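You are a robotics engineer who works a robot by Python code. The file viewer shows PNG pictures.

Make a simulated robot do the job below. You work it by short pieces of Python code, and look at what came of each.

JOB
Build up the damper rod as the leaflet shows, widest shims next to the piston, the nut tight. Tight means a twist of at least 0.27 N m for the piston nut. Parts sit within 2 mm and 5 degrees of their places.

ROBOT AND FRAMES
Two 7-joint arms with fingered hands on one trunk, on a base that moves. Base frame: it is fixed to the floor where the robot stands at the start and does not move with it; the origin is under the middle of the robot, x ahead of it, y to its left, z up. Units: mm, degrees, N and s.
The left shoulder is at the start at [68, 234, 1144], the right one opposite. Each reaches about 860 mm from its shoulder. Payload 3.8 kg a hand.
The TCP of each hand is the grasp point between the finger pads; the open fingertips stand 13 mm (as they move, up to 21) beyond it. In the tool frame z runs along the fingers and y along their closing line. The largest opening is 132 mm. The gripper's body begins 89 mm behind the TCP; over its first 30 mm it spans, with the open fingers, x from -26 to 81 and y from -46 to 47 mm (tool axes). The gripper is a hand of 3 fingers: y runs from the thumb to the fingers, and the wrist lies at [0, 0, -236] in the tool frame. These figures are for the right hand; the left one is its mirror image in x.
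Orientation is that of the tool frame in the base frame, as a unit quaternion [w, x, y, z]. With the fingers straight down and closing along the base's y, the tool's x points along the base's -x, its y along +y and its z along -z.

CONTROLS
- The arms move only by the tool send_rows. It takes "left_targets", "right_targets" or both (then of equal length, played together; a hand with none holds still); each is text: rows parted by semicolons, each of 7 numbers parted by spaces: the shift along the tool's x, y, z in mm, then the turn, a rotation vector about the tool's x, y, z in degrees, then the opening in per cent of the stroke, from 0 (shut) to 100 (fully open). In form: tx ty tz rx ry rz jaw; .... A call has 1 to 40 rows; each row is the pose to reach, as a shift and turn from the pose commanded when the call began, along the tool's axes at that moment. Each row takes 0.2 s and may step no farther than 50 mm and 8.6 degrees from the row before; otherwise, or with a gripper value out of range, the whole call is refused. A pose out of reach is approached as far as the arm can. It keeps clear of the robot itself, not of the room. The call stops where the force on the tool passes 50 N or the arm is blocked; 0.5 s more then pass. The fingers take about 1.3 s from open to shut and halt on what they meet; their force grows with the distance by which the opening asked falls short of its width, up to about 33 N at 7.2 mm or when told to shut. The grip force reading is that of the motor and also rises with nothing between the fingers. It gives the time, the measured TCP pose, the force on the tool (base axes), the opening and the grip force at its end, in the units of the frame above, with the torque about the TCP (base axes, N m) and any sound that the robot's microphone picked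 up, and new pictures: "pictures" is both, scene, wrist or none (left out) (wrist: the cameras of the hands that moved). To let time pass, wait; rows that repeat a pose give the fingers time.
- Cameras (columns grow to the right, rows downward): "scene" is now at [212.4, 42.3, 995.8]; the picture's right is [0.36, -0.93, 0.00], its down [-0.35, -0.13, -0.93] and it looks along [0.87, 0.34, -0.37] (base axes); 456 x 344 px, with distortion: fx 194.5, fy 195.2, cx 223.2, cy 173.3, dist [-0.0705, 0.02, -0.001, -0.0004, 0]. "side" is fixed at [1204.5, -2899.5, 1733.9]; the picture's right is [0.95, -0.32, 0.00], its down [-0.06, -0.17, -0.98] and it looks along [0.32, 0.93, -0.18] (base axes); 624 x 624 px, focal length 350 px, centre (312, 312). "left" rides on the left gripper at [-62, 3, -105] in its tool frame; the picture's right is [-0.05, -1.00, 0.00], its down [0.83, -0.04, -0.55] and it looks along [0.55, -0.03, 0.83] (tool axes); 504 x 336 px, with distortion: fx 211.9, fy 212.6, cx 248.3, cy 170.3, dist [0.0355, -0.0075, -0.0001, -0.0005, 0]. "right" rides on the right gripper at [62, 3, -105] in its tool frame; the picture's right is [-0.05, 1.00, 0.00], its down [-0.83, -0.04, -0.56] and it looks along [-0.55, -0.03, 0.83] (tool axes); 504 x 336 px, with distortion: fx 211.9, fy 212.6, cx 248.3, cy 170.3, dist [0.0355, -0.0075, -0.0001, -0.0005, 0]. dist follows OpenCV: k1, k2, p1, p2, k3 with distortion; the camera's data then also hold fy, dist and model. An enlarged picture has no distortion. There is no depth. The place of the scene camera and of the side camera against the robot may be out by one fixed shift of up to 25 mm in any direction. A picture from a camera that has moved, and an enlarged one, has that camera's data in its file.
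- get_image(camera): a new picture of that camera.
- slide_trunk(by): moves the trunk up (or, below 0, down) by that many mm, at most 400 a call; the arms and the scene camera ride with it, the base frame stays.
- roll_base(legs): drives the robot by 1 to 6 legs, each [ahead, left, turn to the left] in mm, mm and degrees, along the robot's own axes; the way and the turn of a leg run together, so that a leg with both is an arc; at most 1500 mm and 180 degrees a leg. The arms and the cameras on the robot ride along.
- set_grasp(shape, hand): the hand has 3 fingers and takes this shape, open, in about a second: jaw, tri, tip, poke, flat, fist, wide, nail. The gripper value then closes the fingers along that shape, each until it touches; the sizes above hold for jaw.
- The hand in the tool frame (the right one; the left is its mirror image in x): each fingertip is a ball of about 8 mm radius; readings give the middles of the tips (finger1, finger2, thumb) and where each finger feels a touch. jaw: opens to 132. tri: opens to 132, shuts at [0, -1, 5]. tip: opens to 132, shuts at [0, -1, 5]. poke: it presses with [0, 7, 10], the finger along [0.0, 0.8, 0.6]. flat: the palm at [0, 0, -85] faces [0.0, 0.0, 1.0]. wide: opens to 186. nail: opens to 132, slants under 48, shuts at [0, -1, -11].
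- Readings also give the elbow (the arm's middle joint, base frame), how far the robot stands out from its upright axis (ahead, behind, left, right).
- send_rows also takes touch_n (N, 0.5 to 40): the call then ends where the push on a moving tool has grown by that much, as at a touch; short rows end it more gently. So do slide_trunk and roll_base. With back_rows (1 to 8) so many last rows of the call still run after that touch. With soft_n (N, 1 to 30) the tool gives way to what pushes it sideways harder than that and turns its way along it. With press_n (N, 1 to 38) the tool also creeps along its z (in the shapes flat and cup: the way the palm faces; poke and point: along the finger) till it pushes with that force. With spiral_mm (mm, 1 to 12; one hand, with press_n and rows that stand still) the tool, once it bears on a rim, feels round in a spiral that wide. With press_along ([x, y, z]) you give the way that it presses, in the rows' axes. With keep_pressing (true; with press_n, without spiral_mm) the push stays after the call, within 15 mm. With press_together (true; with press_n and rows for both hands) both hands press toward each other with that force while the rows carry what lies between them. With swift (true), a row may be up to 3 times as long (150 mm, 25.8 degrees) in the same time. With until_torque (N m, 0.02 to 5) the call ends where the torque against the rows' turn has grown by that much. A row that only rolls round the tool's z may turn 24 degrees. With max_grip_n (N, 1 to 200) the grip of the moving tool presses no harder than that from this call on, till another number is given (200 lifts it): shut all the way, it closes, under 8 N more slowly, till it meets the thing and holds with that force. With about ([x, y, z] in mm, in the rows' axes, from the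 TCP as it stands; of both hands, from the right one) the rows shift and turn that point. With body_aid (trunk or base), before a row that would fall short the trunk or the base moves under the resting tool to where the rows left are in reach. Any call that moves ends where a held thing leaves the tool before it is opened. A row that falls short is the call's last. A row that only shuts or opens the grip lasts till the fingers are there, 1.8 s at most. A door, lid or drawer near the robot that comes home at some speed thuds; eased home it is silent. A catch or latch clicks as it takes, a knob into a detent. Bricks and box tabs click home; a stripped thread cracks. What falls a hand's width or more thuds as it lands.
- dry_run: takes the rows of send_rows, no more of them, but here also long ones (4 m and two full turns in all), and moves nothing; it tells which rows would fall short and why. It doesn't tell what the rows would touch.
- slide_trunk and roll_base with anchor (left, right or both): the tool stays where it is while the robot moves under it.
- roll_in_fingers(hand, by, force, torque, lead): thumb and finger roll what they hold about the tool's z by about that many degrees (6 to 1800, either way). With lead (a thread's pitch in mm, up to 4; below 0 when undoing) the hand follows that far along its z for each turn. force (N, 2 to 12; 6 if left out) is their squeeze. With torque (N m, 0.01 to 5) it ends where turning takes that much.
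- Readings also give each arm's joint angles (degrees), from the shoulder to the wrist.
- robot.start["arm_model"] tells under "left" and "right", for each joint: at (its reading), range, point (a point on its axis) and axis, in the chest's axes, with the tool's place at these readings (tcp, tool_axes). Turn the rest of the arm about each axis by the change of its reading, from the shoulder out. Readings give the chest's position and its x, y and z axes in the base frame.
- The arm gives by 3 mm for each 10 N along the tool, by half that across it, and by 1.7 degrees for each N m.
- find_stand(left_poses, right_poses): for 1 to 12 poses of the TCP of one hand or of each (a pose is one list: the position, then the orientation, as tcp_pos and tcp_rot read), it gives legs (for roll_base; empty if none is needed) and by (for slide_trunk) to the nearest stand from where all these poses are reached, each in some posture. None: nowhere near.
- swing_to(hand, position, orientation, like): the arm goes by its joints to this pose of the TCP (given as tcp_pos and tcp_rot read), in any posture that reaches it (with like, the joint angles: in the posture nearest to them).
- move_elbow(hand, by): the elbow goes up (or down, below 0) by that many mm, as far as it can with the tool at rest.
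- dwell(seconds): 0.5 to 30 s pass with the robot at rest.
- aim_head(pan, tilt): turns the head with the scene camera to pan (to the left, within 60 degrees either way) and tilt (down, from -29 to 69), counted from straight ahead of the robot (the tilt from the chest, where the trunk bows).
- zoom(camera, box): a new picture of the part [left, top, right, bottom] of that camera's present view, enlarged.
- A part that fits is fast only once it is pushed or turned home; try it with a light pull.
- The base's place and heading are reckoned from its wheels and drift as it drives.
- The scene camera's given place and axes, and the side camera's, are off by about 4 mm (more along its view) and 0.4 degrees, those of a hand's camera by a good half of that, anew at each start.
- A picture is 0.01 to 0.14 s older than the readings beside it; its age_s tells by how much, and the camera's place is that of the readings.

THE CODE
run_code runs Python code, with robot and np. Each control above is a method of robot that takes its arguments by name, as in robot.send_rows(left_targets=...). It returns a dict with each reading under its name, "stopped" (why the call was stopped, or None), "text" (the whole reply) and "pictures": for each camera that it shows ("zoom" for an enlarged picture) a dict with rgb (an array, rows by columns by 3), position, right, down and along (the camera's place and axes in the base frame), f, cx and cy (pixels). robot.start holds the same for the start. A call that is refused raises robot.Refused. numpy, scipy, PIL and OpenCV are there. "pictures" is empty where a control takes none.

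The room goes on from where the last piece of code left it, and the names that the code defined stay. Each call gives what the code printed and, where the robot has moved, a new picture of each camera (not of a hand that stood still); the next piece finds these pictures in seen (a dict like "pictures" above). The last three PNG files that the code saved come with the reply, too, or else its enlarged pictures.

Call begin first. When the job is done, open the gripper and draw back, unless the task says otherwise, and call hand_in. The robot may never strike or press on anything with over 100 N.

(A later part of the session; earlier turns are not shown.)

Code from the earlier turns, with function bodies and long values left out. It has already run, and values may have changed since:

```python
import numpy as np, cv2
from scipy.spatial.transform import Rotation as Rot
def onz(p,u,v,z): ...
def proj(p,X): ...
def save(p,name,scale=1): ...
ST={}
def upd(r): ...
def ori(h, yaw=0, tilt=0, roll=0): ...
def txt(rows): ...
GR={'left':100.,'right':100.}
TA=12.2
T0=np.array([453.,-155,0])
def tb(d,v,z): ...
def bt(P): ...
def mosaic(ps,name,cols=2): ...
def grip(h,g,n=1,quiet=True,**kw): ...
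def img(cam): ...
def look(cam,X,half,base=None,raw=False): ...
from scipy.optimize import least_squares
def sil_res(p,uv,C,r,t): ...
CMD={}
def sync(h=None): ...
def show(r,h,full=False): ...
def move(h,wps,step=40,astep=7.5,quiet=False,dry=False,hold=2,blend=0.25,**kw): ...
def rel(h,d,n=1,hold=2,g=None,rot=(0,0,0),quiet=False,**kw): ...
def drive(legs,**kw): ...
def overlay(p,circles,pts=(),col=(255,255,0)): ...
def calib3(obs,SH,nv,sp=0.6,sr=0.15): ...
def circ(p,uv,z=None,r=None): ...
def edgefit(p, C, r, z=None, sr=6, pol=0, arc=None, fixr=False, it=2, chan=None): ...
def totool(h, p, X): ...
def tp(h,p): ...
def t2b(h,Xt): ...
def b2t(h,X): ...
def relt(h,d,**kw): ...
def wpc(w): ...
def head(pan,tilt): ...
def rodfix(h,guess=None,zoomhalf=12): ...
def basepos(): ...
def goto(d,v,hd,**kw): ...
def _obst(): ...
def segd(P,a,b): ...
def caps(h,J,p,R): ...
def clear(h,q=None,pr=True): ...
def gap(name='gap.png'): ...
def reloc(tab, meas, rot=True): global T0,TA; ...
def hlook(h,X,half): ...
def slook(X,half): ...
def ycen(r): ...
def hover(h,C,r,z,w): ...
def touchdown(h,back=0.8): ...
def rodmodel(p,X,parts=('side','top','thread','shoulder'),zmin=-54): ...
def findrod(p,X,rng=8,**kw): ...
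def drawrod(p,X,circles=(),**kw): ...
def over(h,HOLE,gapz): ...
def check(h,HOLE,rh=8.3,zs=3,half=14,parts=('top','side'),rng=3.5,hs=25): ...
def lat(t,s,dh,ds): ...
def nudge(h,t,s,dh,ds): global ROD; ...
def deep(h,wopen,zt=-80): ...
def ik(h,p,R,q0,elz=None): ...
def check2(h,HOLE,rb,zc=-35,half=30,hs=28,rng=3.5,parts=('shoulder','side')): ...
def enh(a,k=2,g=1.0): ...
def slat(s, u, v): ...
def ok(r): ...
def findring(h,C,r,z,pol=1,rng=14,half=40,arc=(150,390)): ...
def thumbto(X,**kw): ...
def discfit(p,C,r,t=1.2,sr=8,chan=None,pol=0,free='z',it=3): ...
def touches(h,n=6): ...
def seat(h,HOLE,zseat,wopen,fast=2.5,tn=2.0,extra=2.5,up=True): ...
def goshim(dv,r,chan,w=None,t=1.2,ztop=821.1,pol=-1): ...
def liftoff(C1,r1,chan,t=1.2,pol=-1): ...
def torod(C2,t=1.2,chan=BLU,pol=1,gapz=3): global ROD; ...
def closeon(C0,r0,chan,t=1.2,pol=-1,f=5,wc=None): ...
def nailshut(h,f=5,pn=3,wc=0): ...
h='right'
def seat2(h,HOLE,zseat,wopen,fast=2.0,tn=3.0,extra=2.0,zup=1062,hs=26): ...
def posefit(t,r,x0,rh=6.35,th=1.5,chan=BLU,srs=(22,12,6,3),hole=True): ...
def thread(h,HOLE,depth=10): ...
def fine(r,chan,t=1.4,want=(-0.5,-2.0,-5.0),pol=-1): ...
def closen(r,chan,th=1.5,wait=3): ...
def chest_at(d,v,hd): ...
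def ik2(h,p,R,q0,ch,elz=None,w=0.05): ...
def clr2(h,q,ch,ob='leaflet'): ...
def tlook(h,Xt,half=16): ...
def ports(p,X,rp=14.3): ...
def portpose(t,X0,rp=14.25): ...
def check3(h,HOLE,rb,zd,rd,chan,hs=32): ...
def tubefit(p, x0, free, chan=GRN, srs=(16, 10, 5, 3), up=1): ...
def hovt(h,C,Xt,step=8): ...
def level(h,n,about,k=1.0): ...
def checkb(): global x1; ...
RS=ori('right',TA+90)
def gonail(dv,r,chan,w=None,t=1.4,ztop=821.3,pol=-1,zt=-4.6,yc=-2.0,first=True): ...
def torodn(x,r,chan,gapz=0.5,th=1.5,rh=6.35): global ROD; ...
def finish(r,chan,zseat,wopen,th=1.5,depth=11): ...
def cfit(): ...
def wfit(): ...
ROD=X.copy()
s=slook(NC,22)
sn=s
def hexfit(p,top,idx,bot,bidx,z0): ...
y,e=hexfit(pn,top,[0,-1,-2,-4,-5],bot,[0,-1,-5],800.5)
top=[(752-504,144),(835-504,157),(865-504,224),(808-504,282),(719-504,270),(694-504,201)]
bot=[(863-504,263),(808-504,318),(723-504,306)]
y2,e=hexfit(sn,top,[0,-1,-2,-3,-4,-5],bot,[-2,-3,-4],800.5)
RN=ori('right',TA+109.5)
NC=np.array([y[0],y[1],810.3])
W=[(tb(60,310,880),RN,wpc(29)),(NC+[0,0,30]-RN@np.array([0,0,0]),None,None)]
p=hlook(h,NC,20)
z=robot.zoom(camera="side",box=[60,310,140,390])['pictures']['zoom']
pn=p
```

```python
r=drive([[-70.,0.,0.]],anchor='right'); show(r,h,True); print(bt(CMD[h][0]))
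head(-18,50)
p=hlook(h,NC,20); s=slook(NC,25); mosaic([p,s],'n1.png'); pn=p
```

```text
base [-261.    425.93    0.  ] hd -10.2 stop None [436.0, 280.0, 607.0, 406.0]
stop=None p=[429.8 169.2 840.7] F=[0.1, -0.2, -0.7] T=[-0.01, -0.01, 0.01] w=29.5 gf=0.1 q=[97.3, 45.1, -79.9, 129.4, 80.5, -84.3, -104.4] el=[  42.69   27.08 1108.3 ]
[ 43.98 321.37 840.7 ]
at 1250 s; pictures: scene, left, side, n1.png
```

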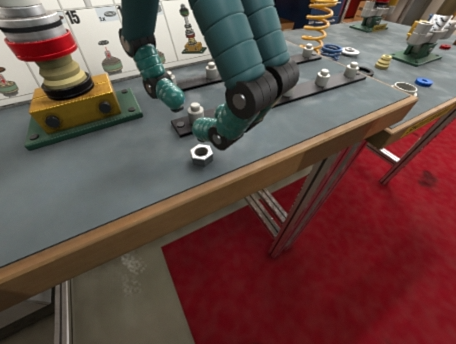

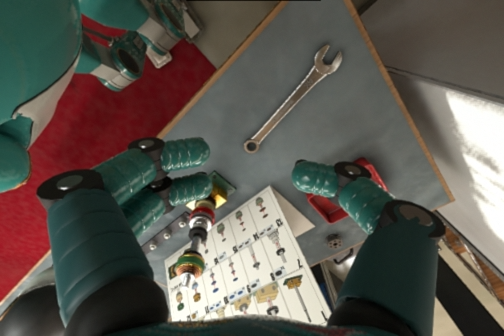

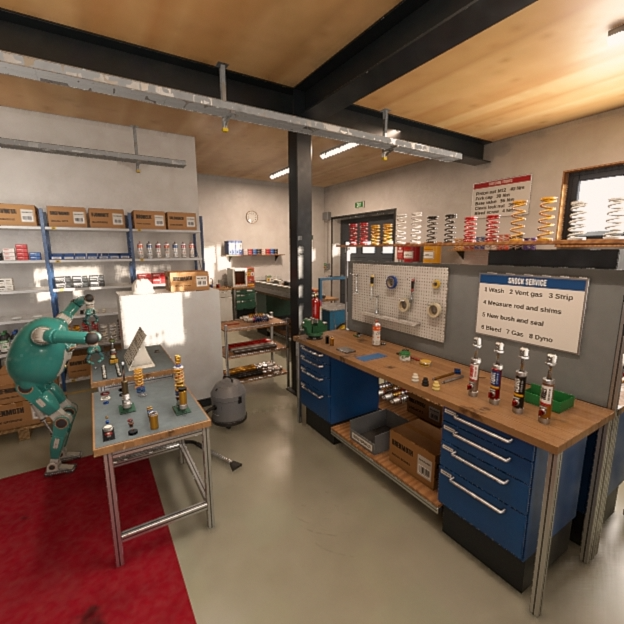

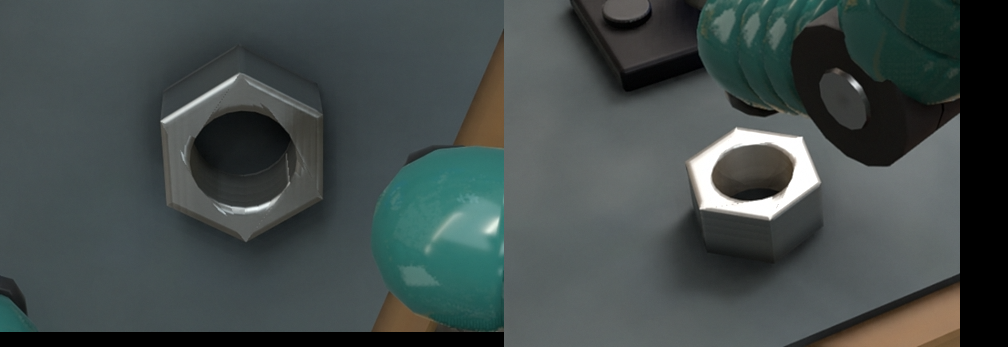

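```python
top=[(240,72.5),(323,117),(323,200),(246,242),(167,205),(161,121)]; bot=[(238,44),(317,89),(163,93)]
y,e=hexfit(pn,top,[0,-1,-2,-3,-4,-5],bot,[0,-1,-5],800.5); print(bt([y[0],y[1],0]),'corner dir (bench)',(np.degrees(y[2])-TA)%60,'R',y[3],'H',y[4],e)
NCn=np.array([y[0],y[1],800.5+y[4]]); dN=NCn-NC; dN[2]=0; print('drift',dN); ROD=ROD+dN; T0=T0+dN; NC=NCn
hovt(h,NC,[0,-1.2,10]); hovt(h,NC,[0,-1.2,0],step=3)
t0=tlook(h,[0,-1,2],20); 
P=[np.array([11*np.cos(a),-1.2+11*np.sin(a),0]) for a in np.radians(np.arange(0,360,60))]
save(overlay(t0,[],P),'n1.png',1.5)
```

```text
[ 41.   321.86   0.  ] corner dir (bench) 49.167700917520875 R 11.07604497037122 H 8.80259702040147 1.039255922112371
drift [0.94 0.46 0.  ]
at 1253 s; pictures: scene, right, side, n1.png
```

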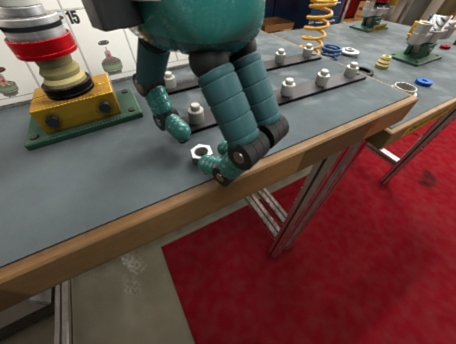

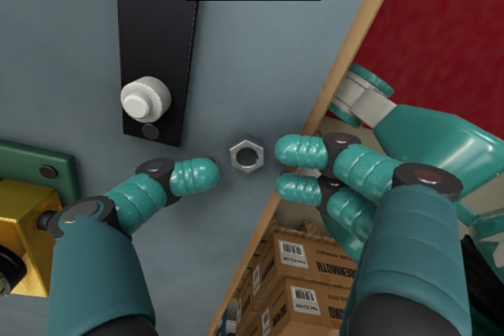

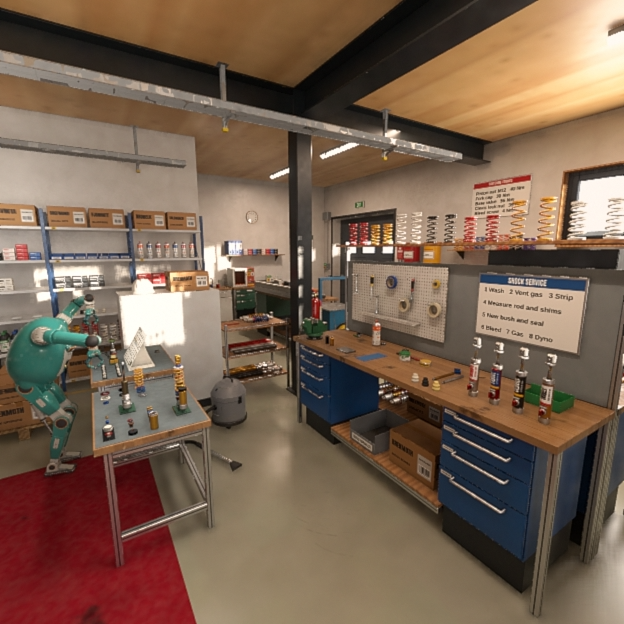

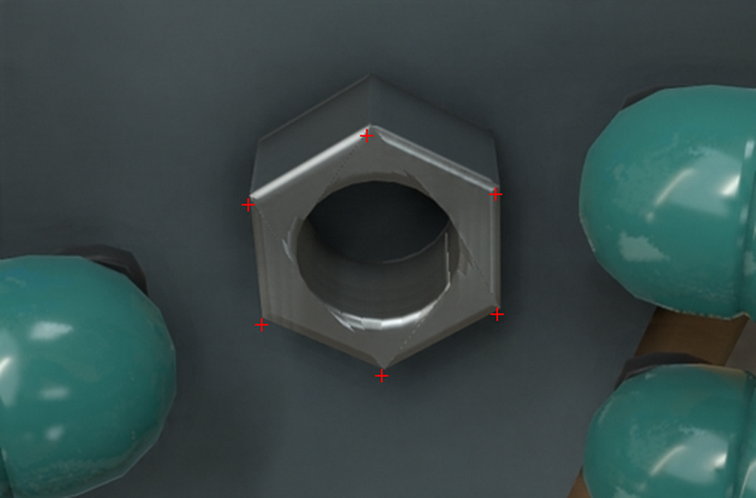

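```python
ok(relt(h,[0.7,0.1,0],quiet=True))
r=rel(h,[0,0,-7],n=5,hold=0,touch_n=3,quiet=True); print(r['stopped'])
r=rel(h,[0,0,-7],n=10,hold=0,touch_n=2.0); assert r['stopped']
r=grip(h,0,n=4,max_grip_n=6); show(r,h); print(ST['right_fingertips']); print(touches(h,3).ravel())
t0=tlook(h,[0,-1,-9],20)
ok(rel(h,[0,0,12],n=5)); robot.dwell(seconds=3); print(touches(h,3).ravel())
t1=tlook(h,[0,-1,-9],20); s=slook(t2b(h,[0,0,-8]),25); mosaic([t0,t1,s],'n1.png',3)
```

```text
None
stop=Y:stopped in row 9 (right hand): the force on the tool changed by as much as was asked; the commanded pose now l p=[425.4 167.1 797.9] F=[0.0, -0.8, 0.8] T=[-0.01, 0.01, -0.01] w=29.4 gf=0.0
stop=None p=[425.4 167.  797.8] F=[-0.12, 0.02, 0.16] T=[-0.04, 0.0, 0.01] w=11.0 gf=6.1
   | right_touch: [[6.1, 9.3, -9.0], [-5.5, 8.7, -8.2], [-0.1, -9.2, -11.5]]
[[12.4, 11.8, -11.3], [-11.9, 12.3, -10.4], [-0.3, -16.7, -12.6]]
[  7.03   9.03  -8.1   -6.1    7.63  -7.9    0.17  -9.1  -12.2 ]
stop=None p=[425.8 167.4 810.1] F=[-0.08, 0.29, -0.2] T=[0.04, 0.0, -0.04] w=10.8 gf=6.3
   | right_touch: [[6.0, 8.1, -9.2], [-6.6, 7.9, -6.8], [-0.2, -9.4, -11.2]]
[  6.17   8.07  -8.97  -5.83   8.2   -6.97  -0.17  -9.2  -12.37]
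at 1267 s; pictures: scene, right, side, n1.png
```

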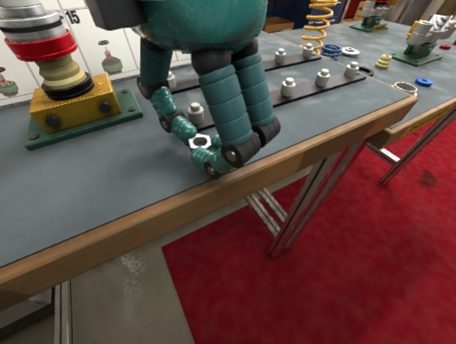

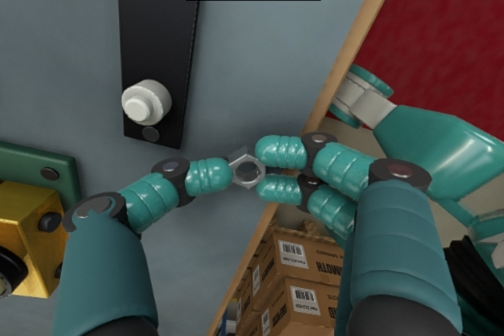

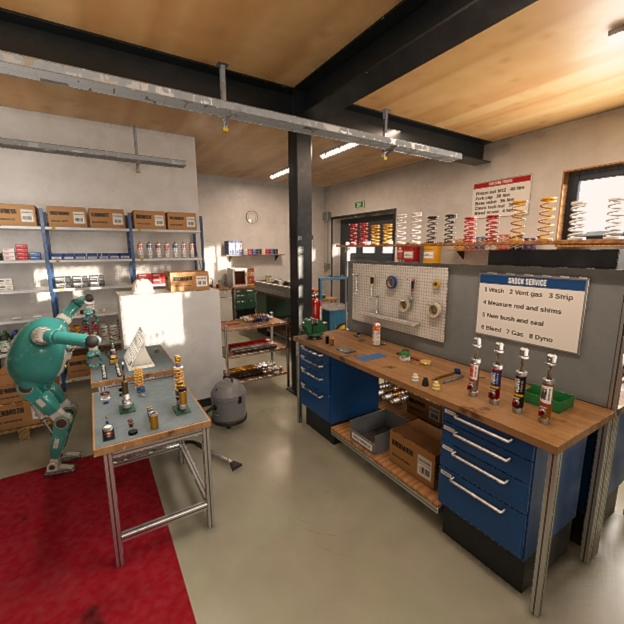

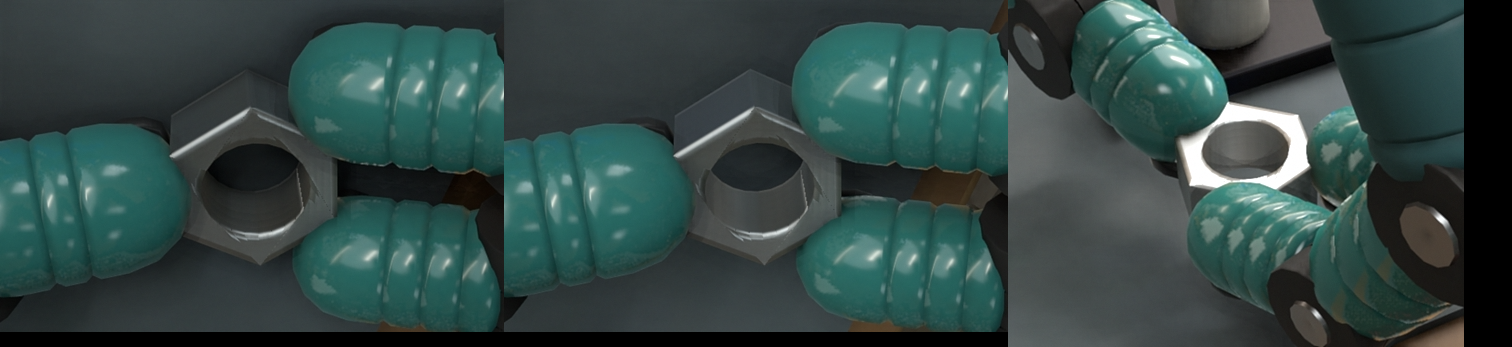

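```python
def corners(t,guess,win=5):
    g=np.asarray(t['rgb']).astype(np.float32).mean(2); return cv2.cornerSubPix(g,np.array(guess,np.float32).reshape(-1,1,2),(win,win),(-1,-1),(3,30,0.01)).reshape(-1,2)
robot.dwell(seconds=8); print(touches(h,3).ravel(),ST['right_grip_width'])
t2=tlook(h,[0,-1,-9],20)
def flow(a,b,pts):
    A,B=[cv2.cvtColor(np.asarray(x['rgb']),cv2.COLOR_RGB2GRAY) for x in (a,b)]; p=np.array(pts,np.float32).reshape(-1,1,2)
    q,st,err=cv2.calcOpticalFlowPyrLK(A,B,p,None,winSize=(21,21),maxLevel=2); return (q-p).reshape(-1,2)
PT=[(249,108),(247,70),(260,263),(250,236),(175,156),(172,118)]
print(flow(t0,t1,PT).ravel()); print(flow(t1,t2,PT).ravel()); save(enh(t2['rgb'],2),'n1.png')
```

```text
[  6.17   8.    -6.7   -6.17   7.63  -8.17  -0.27  -9.33 -11.9 ] 11.2
[ 0.06 -0.7   9.5  -4.83  0.5   0.34 -0.27 -0.28 -0.16 -0.12 -5.24  2.86]
[-0.54  3.38 -0.41  1.68 -0.92  0.53 -0.63  1.48 -0.41  2.41  0.4   0.43]
at 1276 s; pictures: scene, side, n1.png
```

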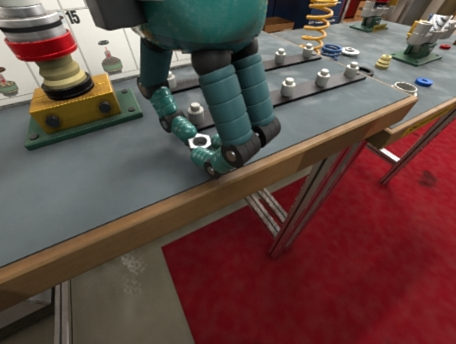

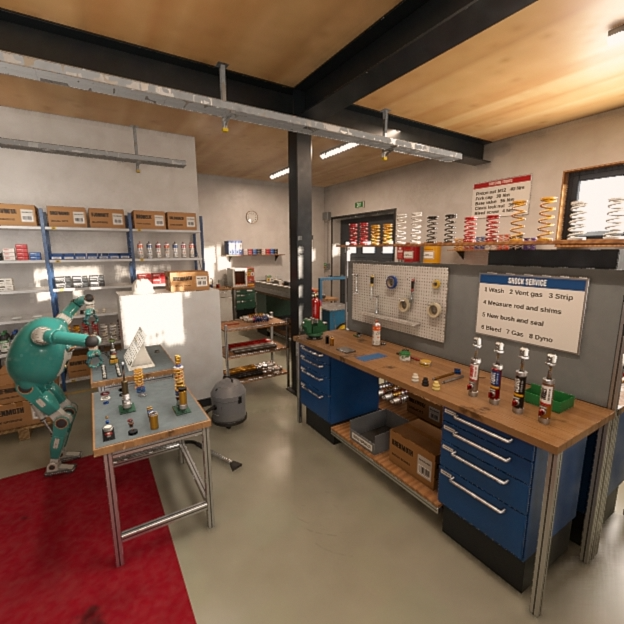

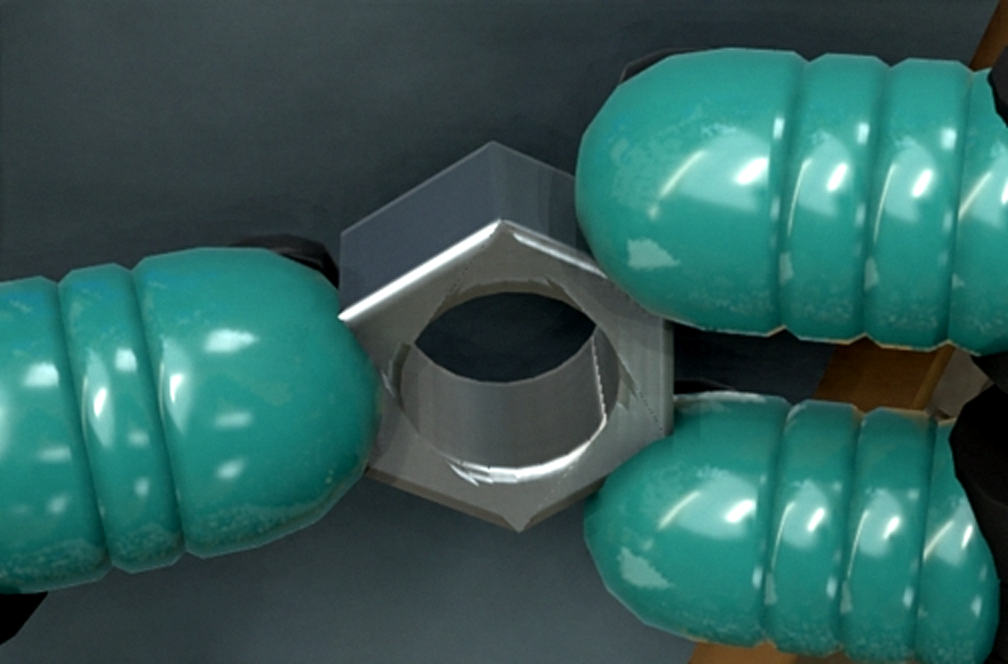

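```python
Rg=ori('right',TA+100)
W=[(tb(45,318,850),None,None),(tb(90,290,930),None,None),(tb(140,310,1055),Rg,None),(ROD-Rg@np.array([34,-1,20.]),None,None)]
move(h,W,step=20,dry=True); ok(move(h,W,step=20)); head(6,5)
t1=hlook(h,ROD-[0,0,10],18); X,sc=findrod(t1,ROD,rng=6,parts=('top','side'),zmin=-15); print('rod',bt(X),sc); assert sc>0.5; ROD=X.copy()
t3=tlook(h,[0,-1,-9],20); print(flow(t2,t3,PT).ravel())
s=slook(t2b(h,[0,-1,-7]),20)
mosaic([enh(t3['rgb'],2)[:,150:850],enh(s['rgb'],2)[:664,100:800]],'n1.png'); save(drawrod(t1,X,parts=('top','side'),zmin=-15),'n2.png')
```

```text
every row is in reach
stop=None p=[ 520.2  322.3 1049. ] F=[-0.29, 0.31, -0.11] T=[0.01, -0.02, -0.02] w=11.2 gf=6.0 q=[124.0, 25.0, -68.9, 83.3, 104.4, -98.0, -113.2] el=[  71.43  170.95 1233.9 ]
   | right_touch: [[5.9, 7.0, -8.0], [-7.1, 7.7, -7.8], [0.0, -8.7, -11.9]]
rod [ 172.8  416.4 1028. ] 0.73
[  -0.42   -1.43   -1.53 -116.27   25.84   26.03   -1.34   -0.2    -0.94   -0.56 -186.52   -7.28]
at 1283 s; pictures: scene, right, side, n1.png, n2.png
```

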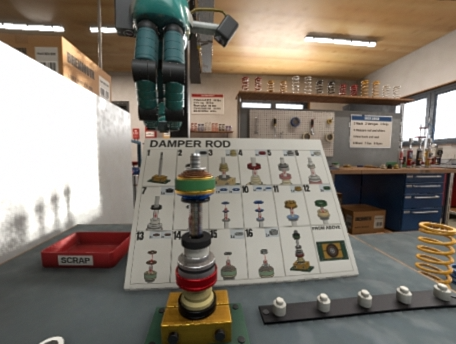

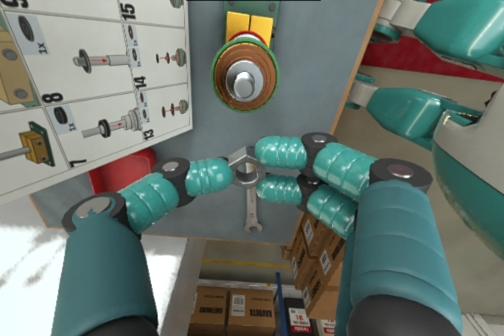

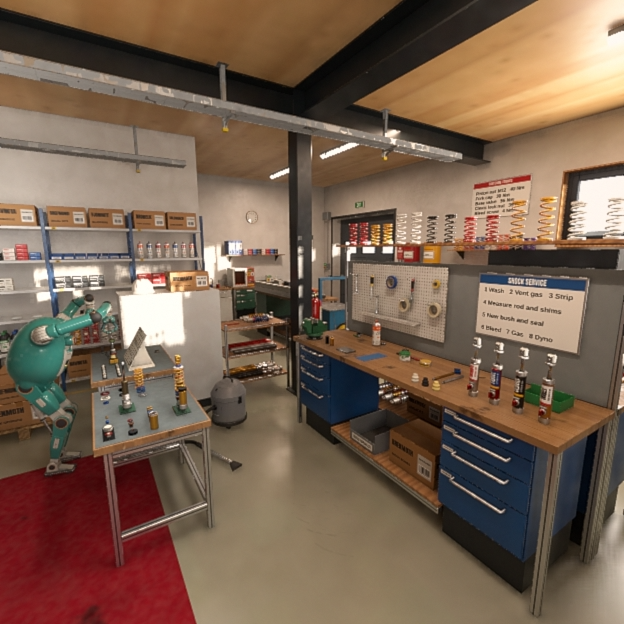

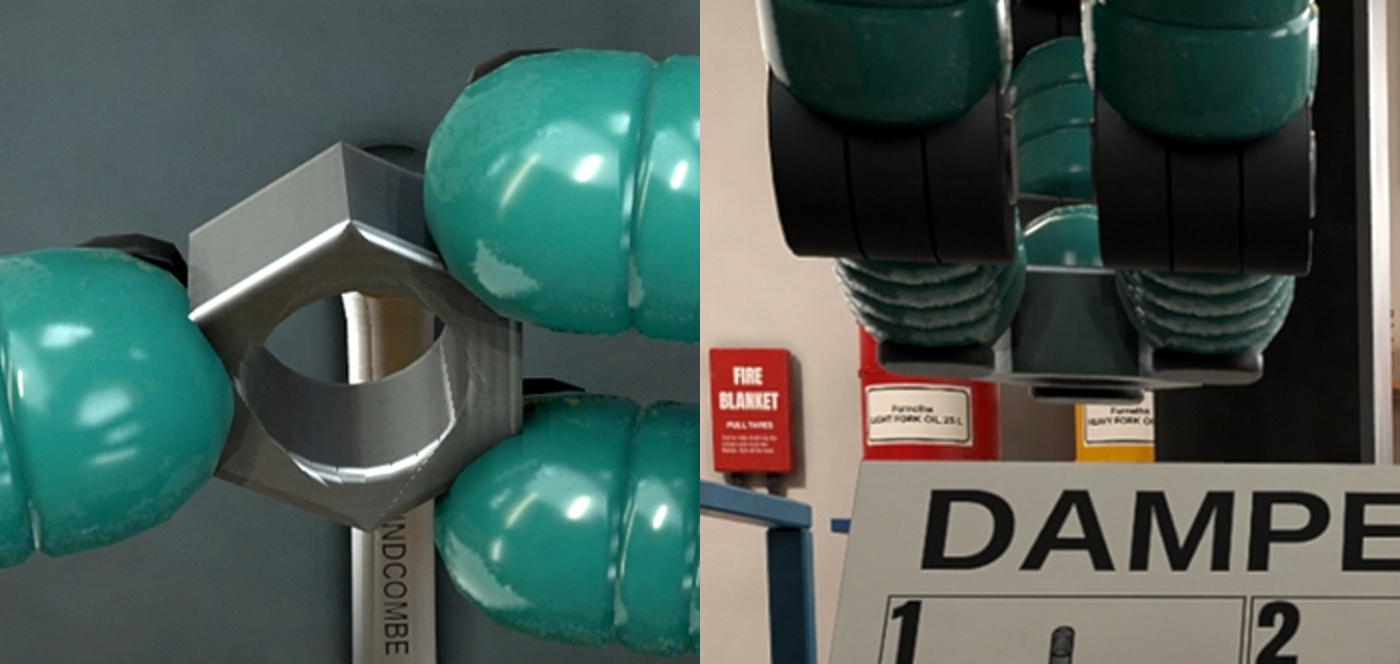

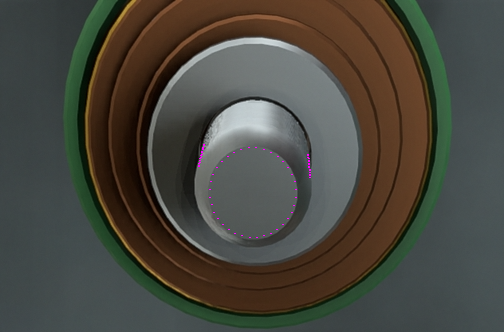

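```python
def nutpose(t,top,idx,bot,bidx,R=11.05,H=8.8):
    def f(y):
        Rm=Rot.from_rotvec(np.radians([y[3],y[4],0])).as_matrix()
        c=lambda k,z: y[:3]+Rm@[R*np.cos(np.radians(y[5]+60*k)),R*np.sin(np.radians(y[5]+60*k)),z]
        return (proj(t,[c(k,0) for k in idx]+[c(k,H) for k in bidx])-np.array(list(top)+list(bot))).ravel()
    s=least_squares(f,[0,-1,-12,0,0,0]); return s.x,round(float(np.sqrt(np.mean(s.fun**2))),2)
cv=lambda L:[((u+150+.5)/2-.5,(v+.5)/2-.5) for u,v in L]
yn,e=nutpose(t3,cv([(351,220),(523,433),(370,530),(189,318)]),[0,2,3,5],cv([(342,142),(189,235)]),[0,5]); print(yn,e)
print(nutpose(t0,[(249,107),(260,264),(170,157)],[0,3,5],[(247,69),(171,117)],[0,5]))
n=Rot.from_rotvec(np.radians([yn[3],yn[4],0])).as_matrix()[:,2]; HOLE=yn[:3]+9.4*n; print(HOLE)
ok(over(h,HOLE,2.0)); t_,s_,X=check(h,HOLE,rh=6.2,parts=('top',),hs=22)
```

```text
[ -0.95  -0.51 -12.72   5.17   1.44  -0.09] 1.37
(array([ -0.46,  -0.49, -13.42,   2.98,   0.19,  -0.38]), 0.83)
[-0.71 -1.36 -3.36]
rod-hole (tool) [-0.52  0.59  2.  ] 0.64
at 1285 s; pictures: scene, right, side, a.png
```

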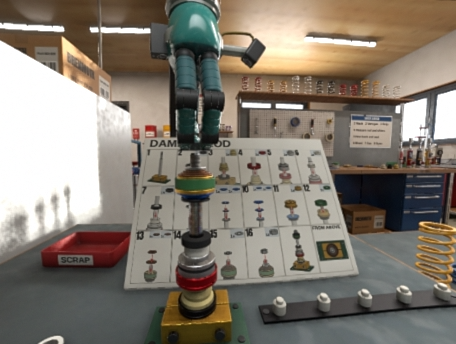

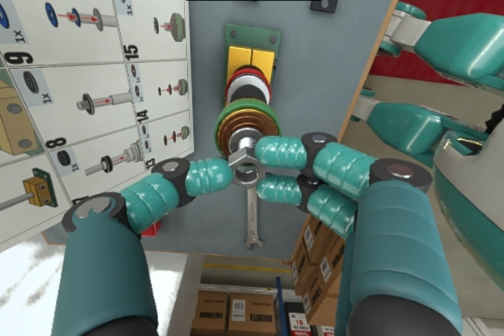

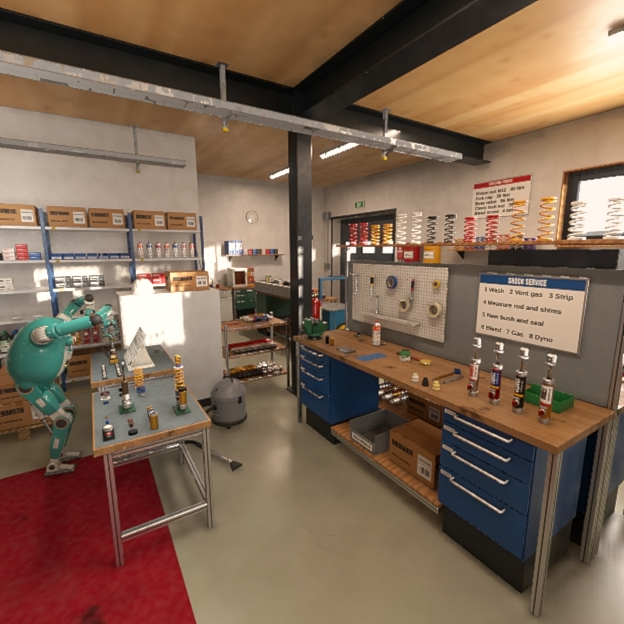

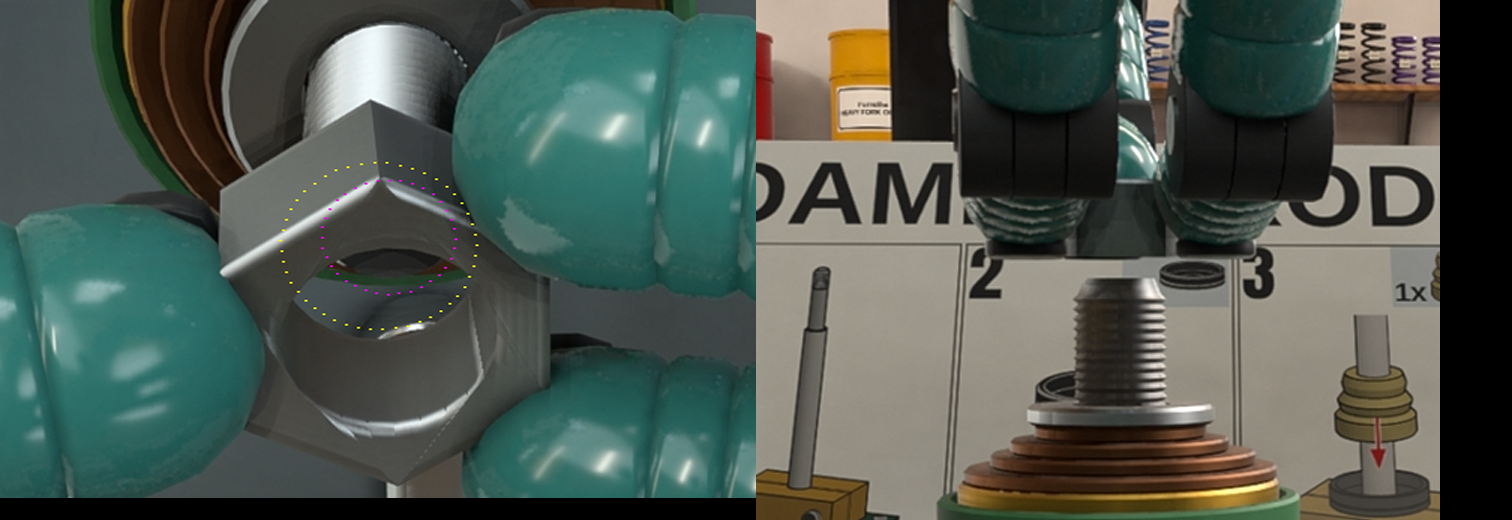

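```python
print(bt(s_['position']))
n=Rot.from_rotvec(np.radians([2.2,1.0,0])).as_matrix()[:,2]; HOLE=np.array([-0.7,-1.1,-3.0])
Hb0=t2b(h,HOLE); level(h,n,HOLE)
t_,s_,X=check(h,HOLE,rh=6.2,parts=('top',),hs=22)
```

```text
[ -53.31  398.65 1023.36]
rod-hole (tool) [-0.77 -0.39  1.64] 0.6
at 1286 s; pictures: scene, side, a.png
```

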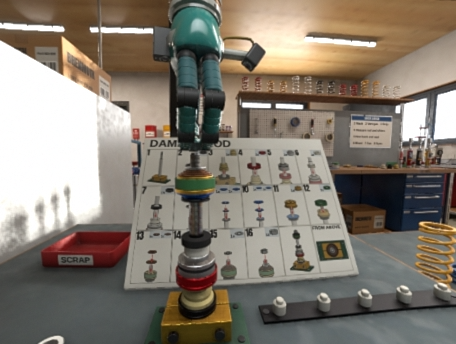

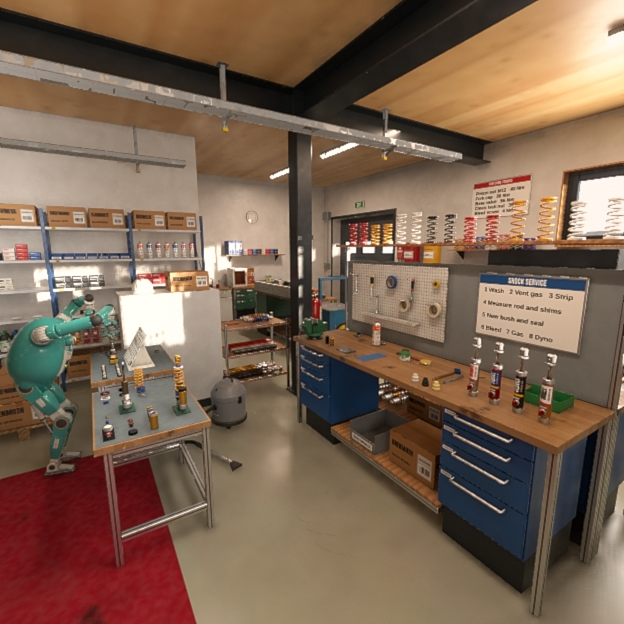

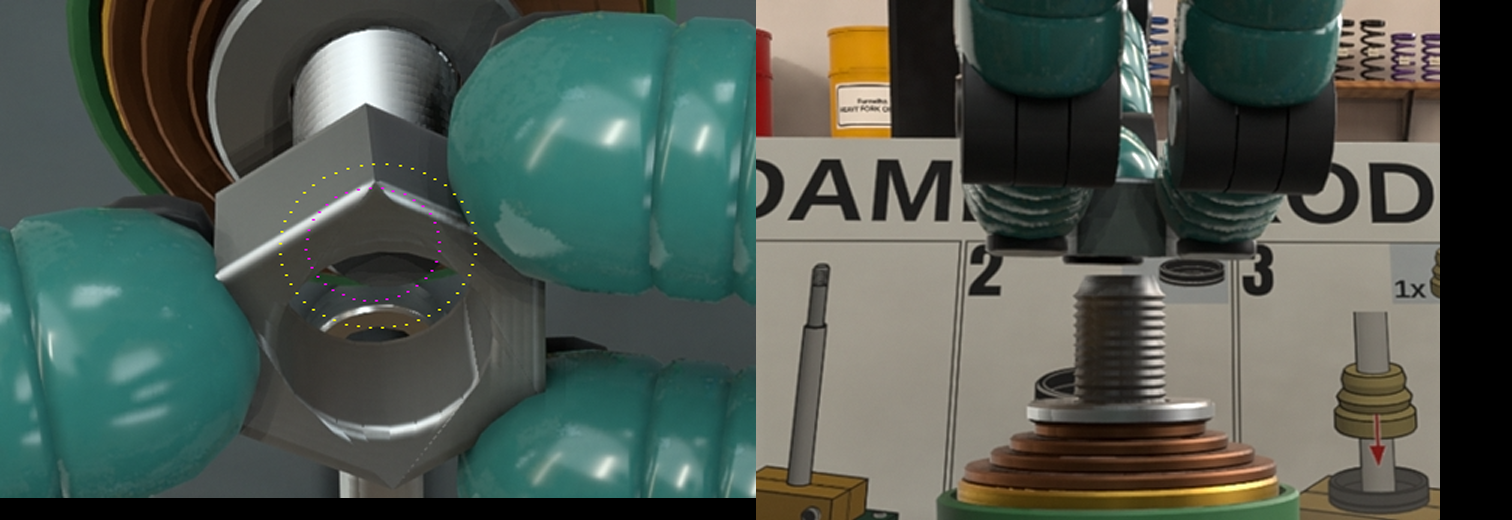

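```python
nudge(h,t_,s_,-0.2,0.1)
r=rel(h,[0,0,-9],n=15,hold=0,touch_n=2.0); print(t2b(h,HOLE)[2])
r=upd(robot.dwell(seconds=0.8)); print(ST['right_mean force'])
def nview(name='n1.png'):
    t=tlook(h,[HOLE[0],HOLE[1],HOLE[2]-5],18); s=slook([ROD[0],ROD[1],1020],20)
    mosaic([cv2.resize(np.asarray(x['rgb']),None,fx=1.5,fy=1.5,interpolation=cv2.INTER_CUBIC) for x in (t,s)],name); return t,s
t_,s_=nview()
```

```text
stop=Y:stopped in row 10 (right hand): the force on the tool changed by as much as was asked; the commanded pose now  p=[ 534.7  291.3 1021.1] F=[0.1, -0.8, -1.0] T=[-0.02, -0.03, 0.0] w=11.4 gf=4.3
   | right_touch: [[6.4, 8.4, -7.7], [-6.7, 7.7, -7.9], [0.2, -8.9, -12.7]]
1024.067771996661
[-0.33, -0.24, -0.29]
at 1290 s; pictures: scene, right, side, n1.png
```

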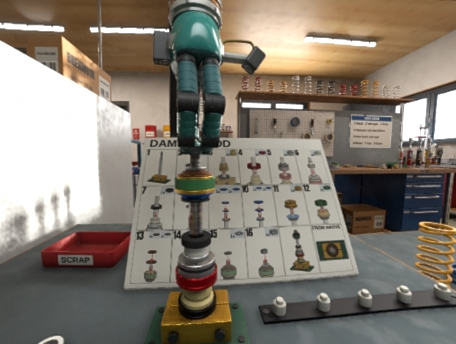

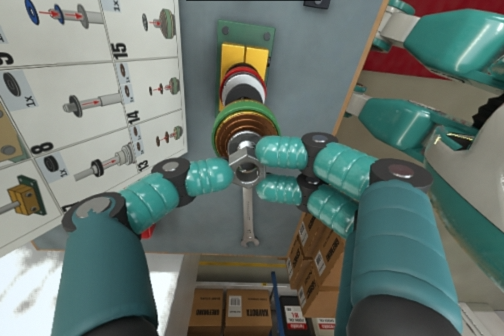

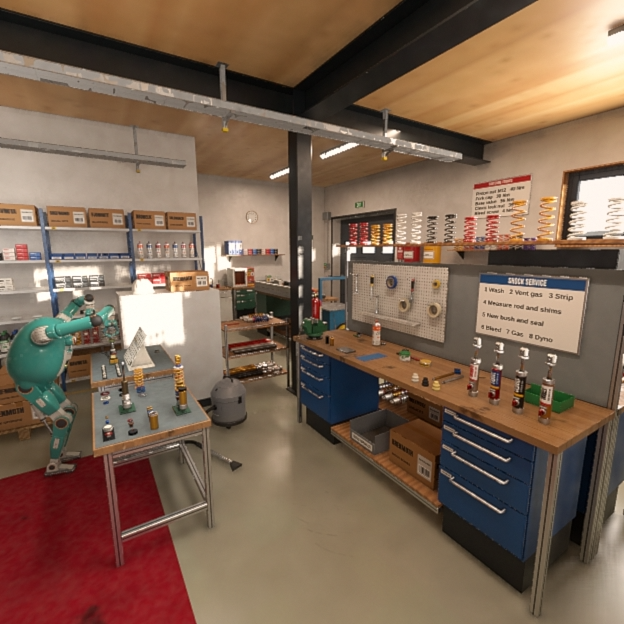

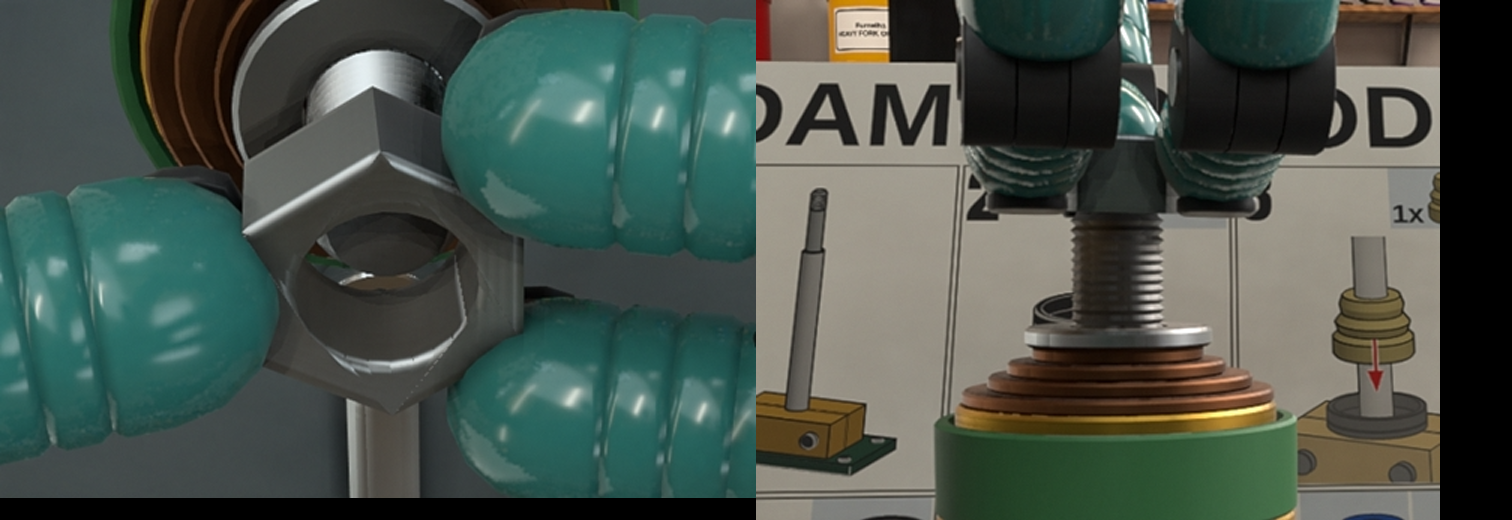

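```python
def turn(deg,step=8,pn=2.0,hold=1,about=None,lead=0,quiet=False,**kw):
    p0,R0=CMD[h]; ax=R0.T@np.array([0,0,-1.]); n=max(1,int(np.ceil(abs(deg)/step)))
    rows=[np.r_[ax*lead*deg/360*i/n,ax*deg*i/n,GR[h]] for i in range(1,n+1)]; rows+= [rows[-1]]*hold
    if pn: kw['press_n']=pn
    r=upd(robot.send_rows(right_targets=txt(rows),about=[float(x) for x in (HOLE if about is None else about)],**kw)); sync(h)
    if not quiet: show(r,h); print('   nut bottom',bt(t2b(h,HOLE)),'q7',ST['right_joint angles'][6], 'heard' in r and r['heard'])
    return r
r=turn(0,hold=4,pn=2.5); t_,s_=nview('n1.png')
r=turn(88,pn=2.0,until_torque=0.12); t_,s_=nview('n2.png'); print(r['text'][:600])
```

```text
stop=None p=[ 534.4  291.5 1016.1] F=[-0.3, -0.32, -0.07] T=[0.0, 0.01, 0.0] w=11.0 gf=6.3
   | right_touch: [[5.6, 8.6, -8.1], [-6.1, 8.9, -6.7], [0.3, -9.4, -12.5]]
   nut bottom [ 173.53  417.55 1019.07] q7 -115.6 False
stop=None p=[ 534.1  292.  1009.9] F=[0.8, -2.6, 1.1] T=[0.03, 0.07, 0.03] w=11.1 gf=5.7
   | right_touch: [[7.2, 6.9, -6.4], [-6.1, 7.0, -7.4], [0.1, -9.8, -12.6]]
   nut bottom [ 173.16  416.19 1012.86] q7 -26.1 False
time: 1293.9
left_tcp_pos: [352.8, 506.0, 1089.5]
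left_tcp_rot: [-0.001, 0.961, -0.278, -0.001]
left_force: [0.1, -0.2, 0.3]
left_ft_torque: [0.0, -0.01, -0.04]
left_grip_width: 43.4
left_finger_force: 0.0
left_shape: nail
left_fingertips: [[-12.7, 30.7, -10.7], [11.2, 30.2, -9.8], [0.4, -31.3, -11.6]]
left_joint angles: [154.1, 109.7, -96.7, 140.2, -51.6, 100.8, 117.8]
left_elbow: [187.3, 746.4, 1253.9]
right_tcp_pos: [534.1, 292.0, 1009.9]
right_tcp_rot: [0.002, -0.214, 0.977, 0.022]
right_force: [0.8, -2.6, 1.1]
right_ft_torque: [0.03, 0.07, 0.03]
right_grip_width: 11.1
right_finger_force:
at 1294 s; pictures: scene, right, side, n1.png, n2.png
```

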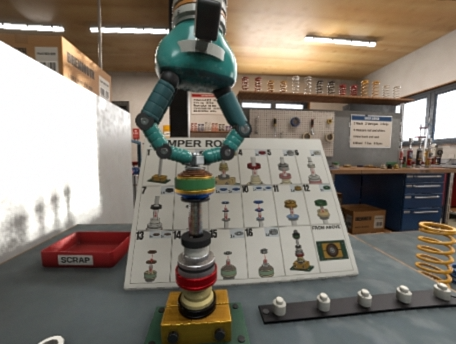

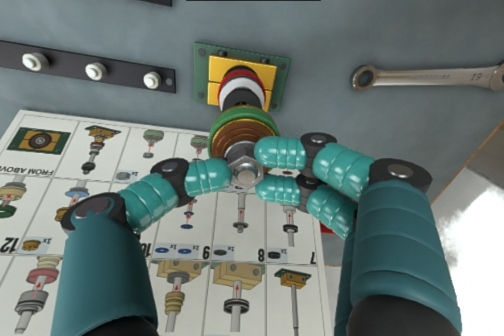

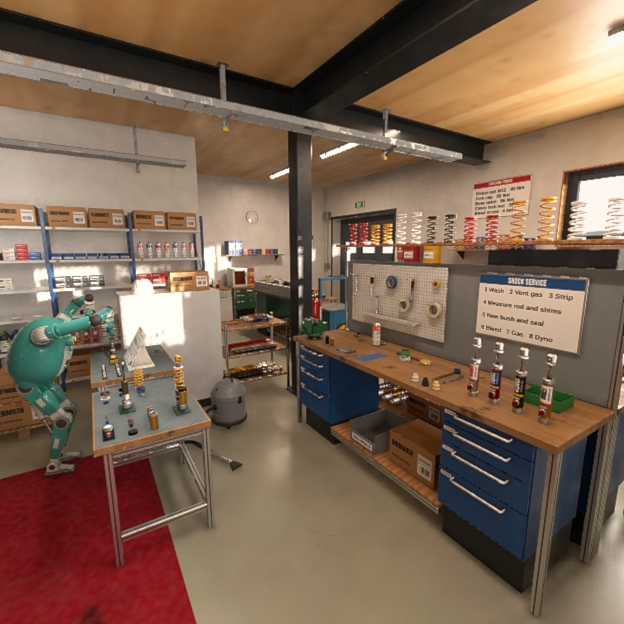

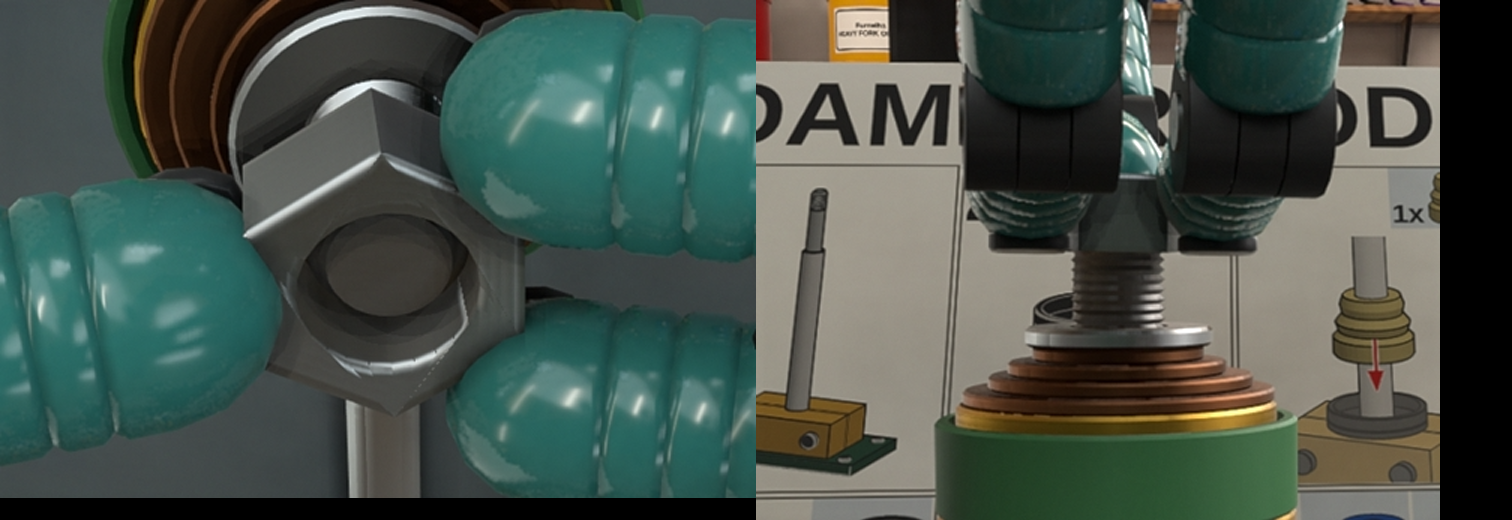

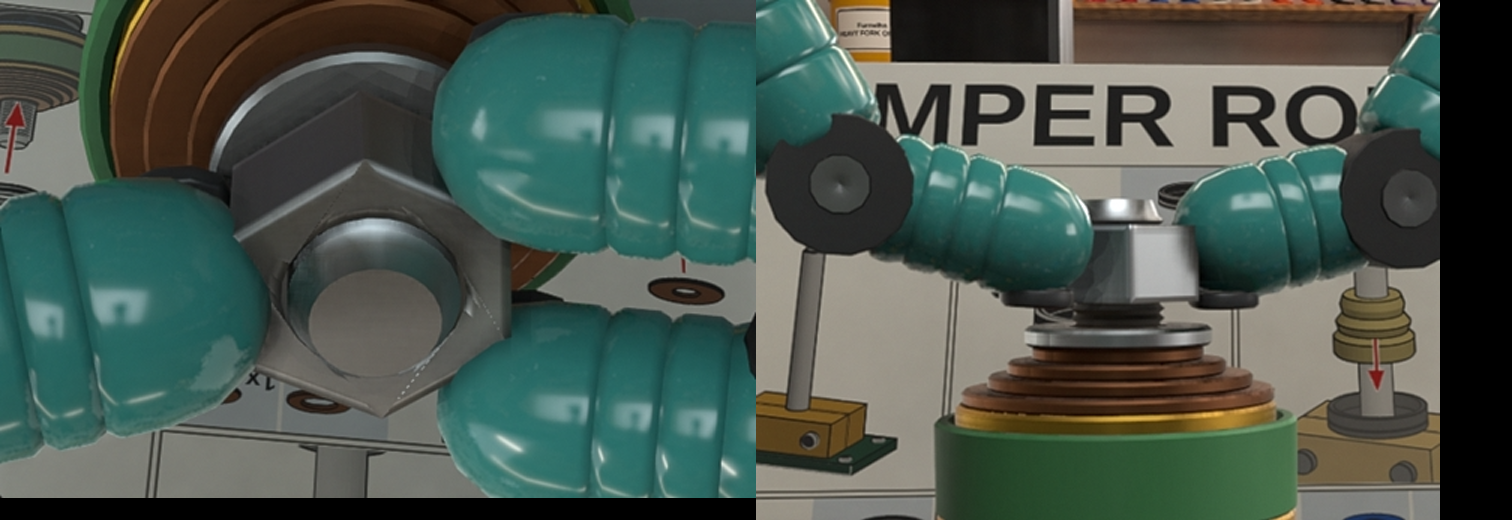

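```python
r=turn(180,pn=2.0,until_torque=0.12,hold=3); t_,s_=nview('n2.png'); print([l for l in r['text'].split('\n') if 'mean' in l or 'heard' in l or 'stopped' in l])
```

```text
stop=None p=[ 535.2  288.9 1007.9] F=[-1.94, -3.55, 2.5] T=[0.01, -0.04, -0.01] w=11.1 gf=6.6
   | right_touch: [[5.8, 7.0, -6.1], [-6.1, 6.5, -6.1], [-0.8, -10.5, -11.6]]
   nut bottom [ 171.7   415.06 1010.84] q7 151.6 False
['left_mean force: [0.06, -0.15, -0.27]', 'right_mean force: [-1.94, -3.55, 2.5]']
at 1299 s; pictures: scene, right, side, n2.png
```

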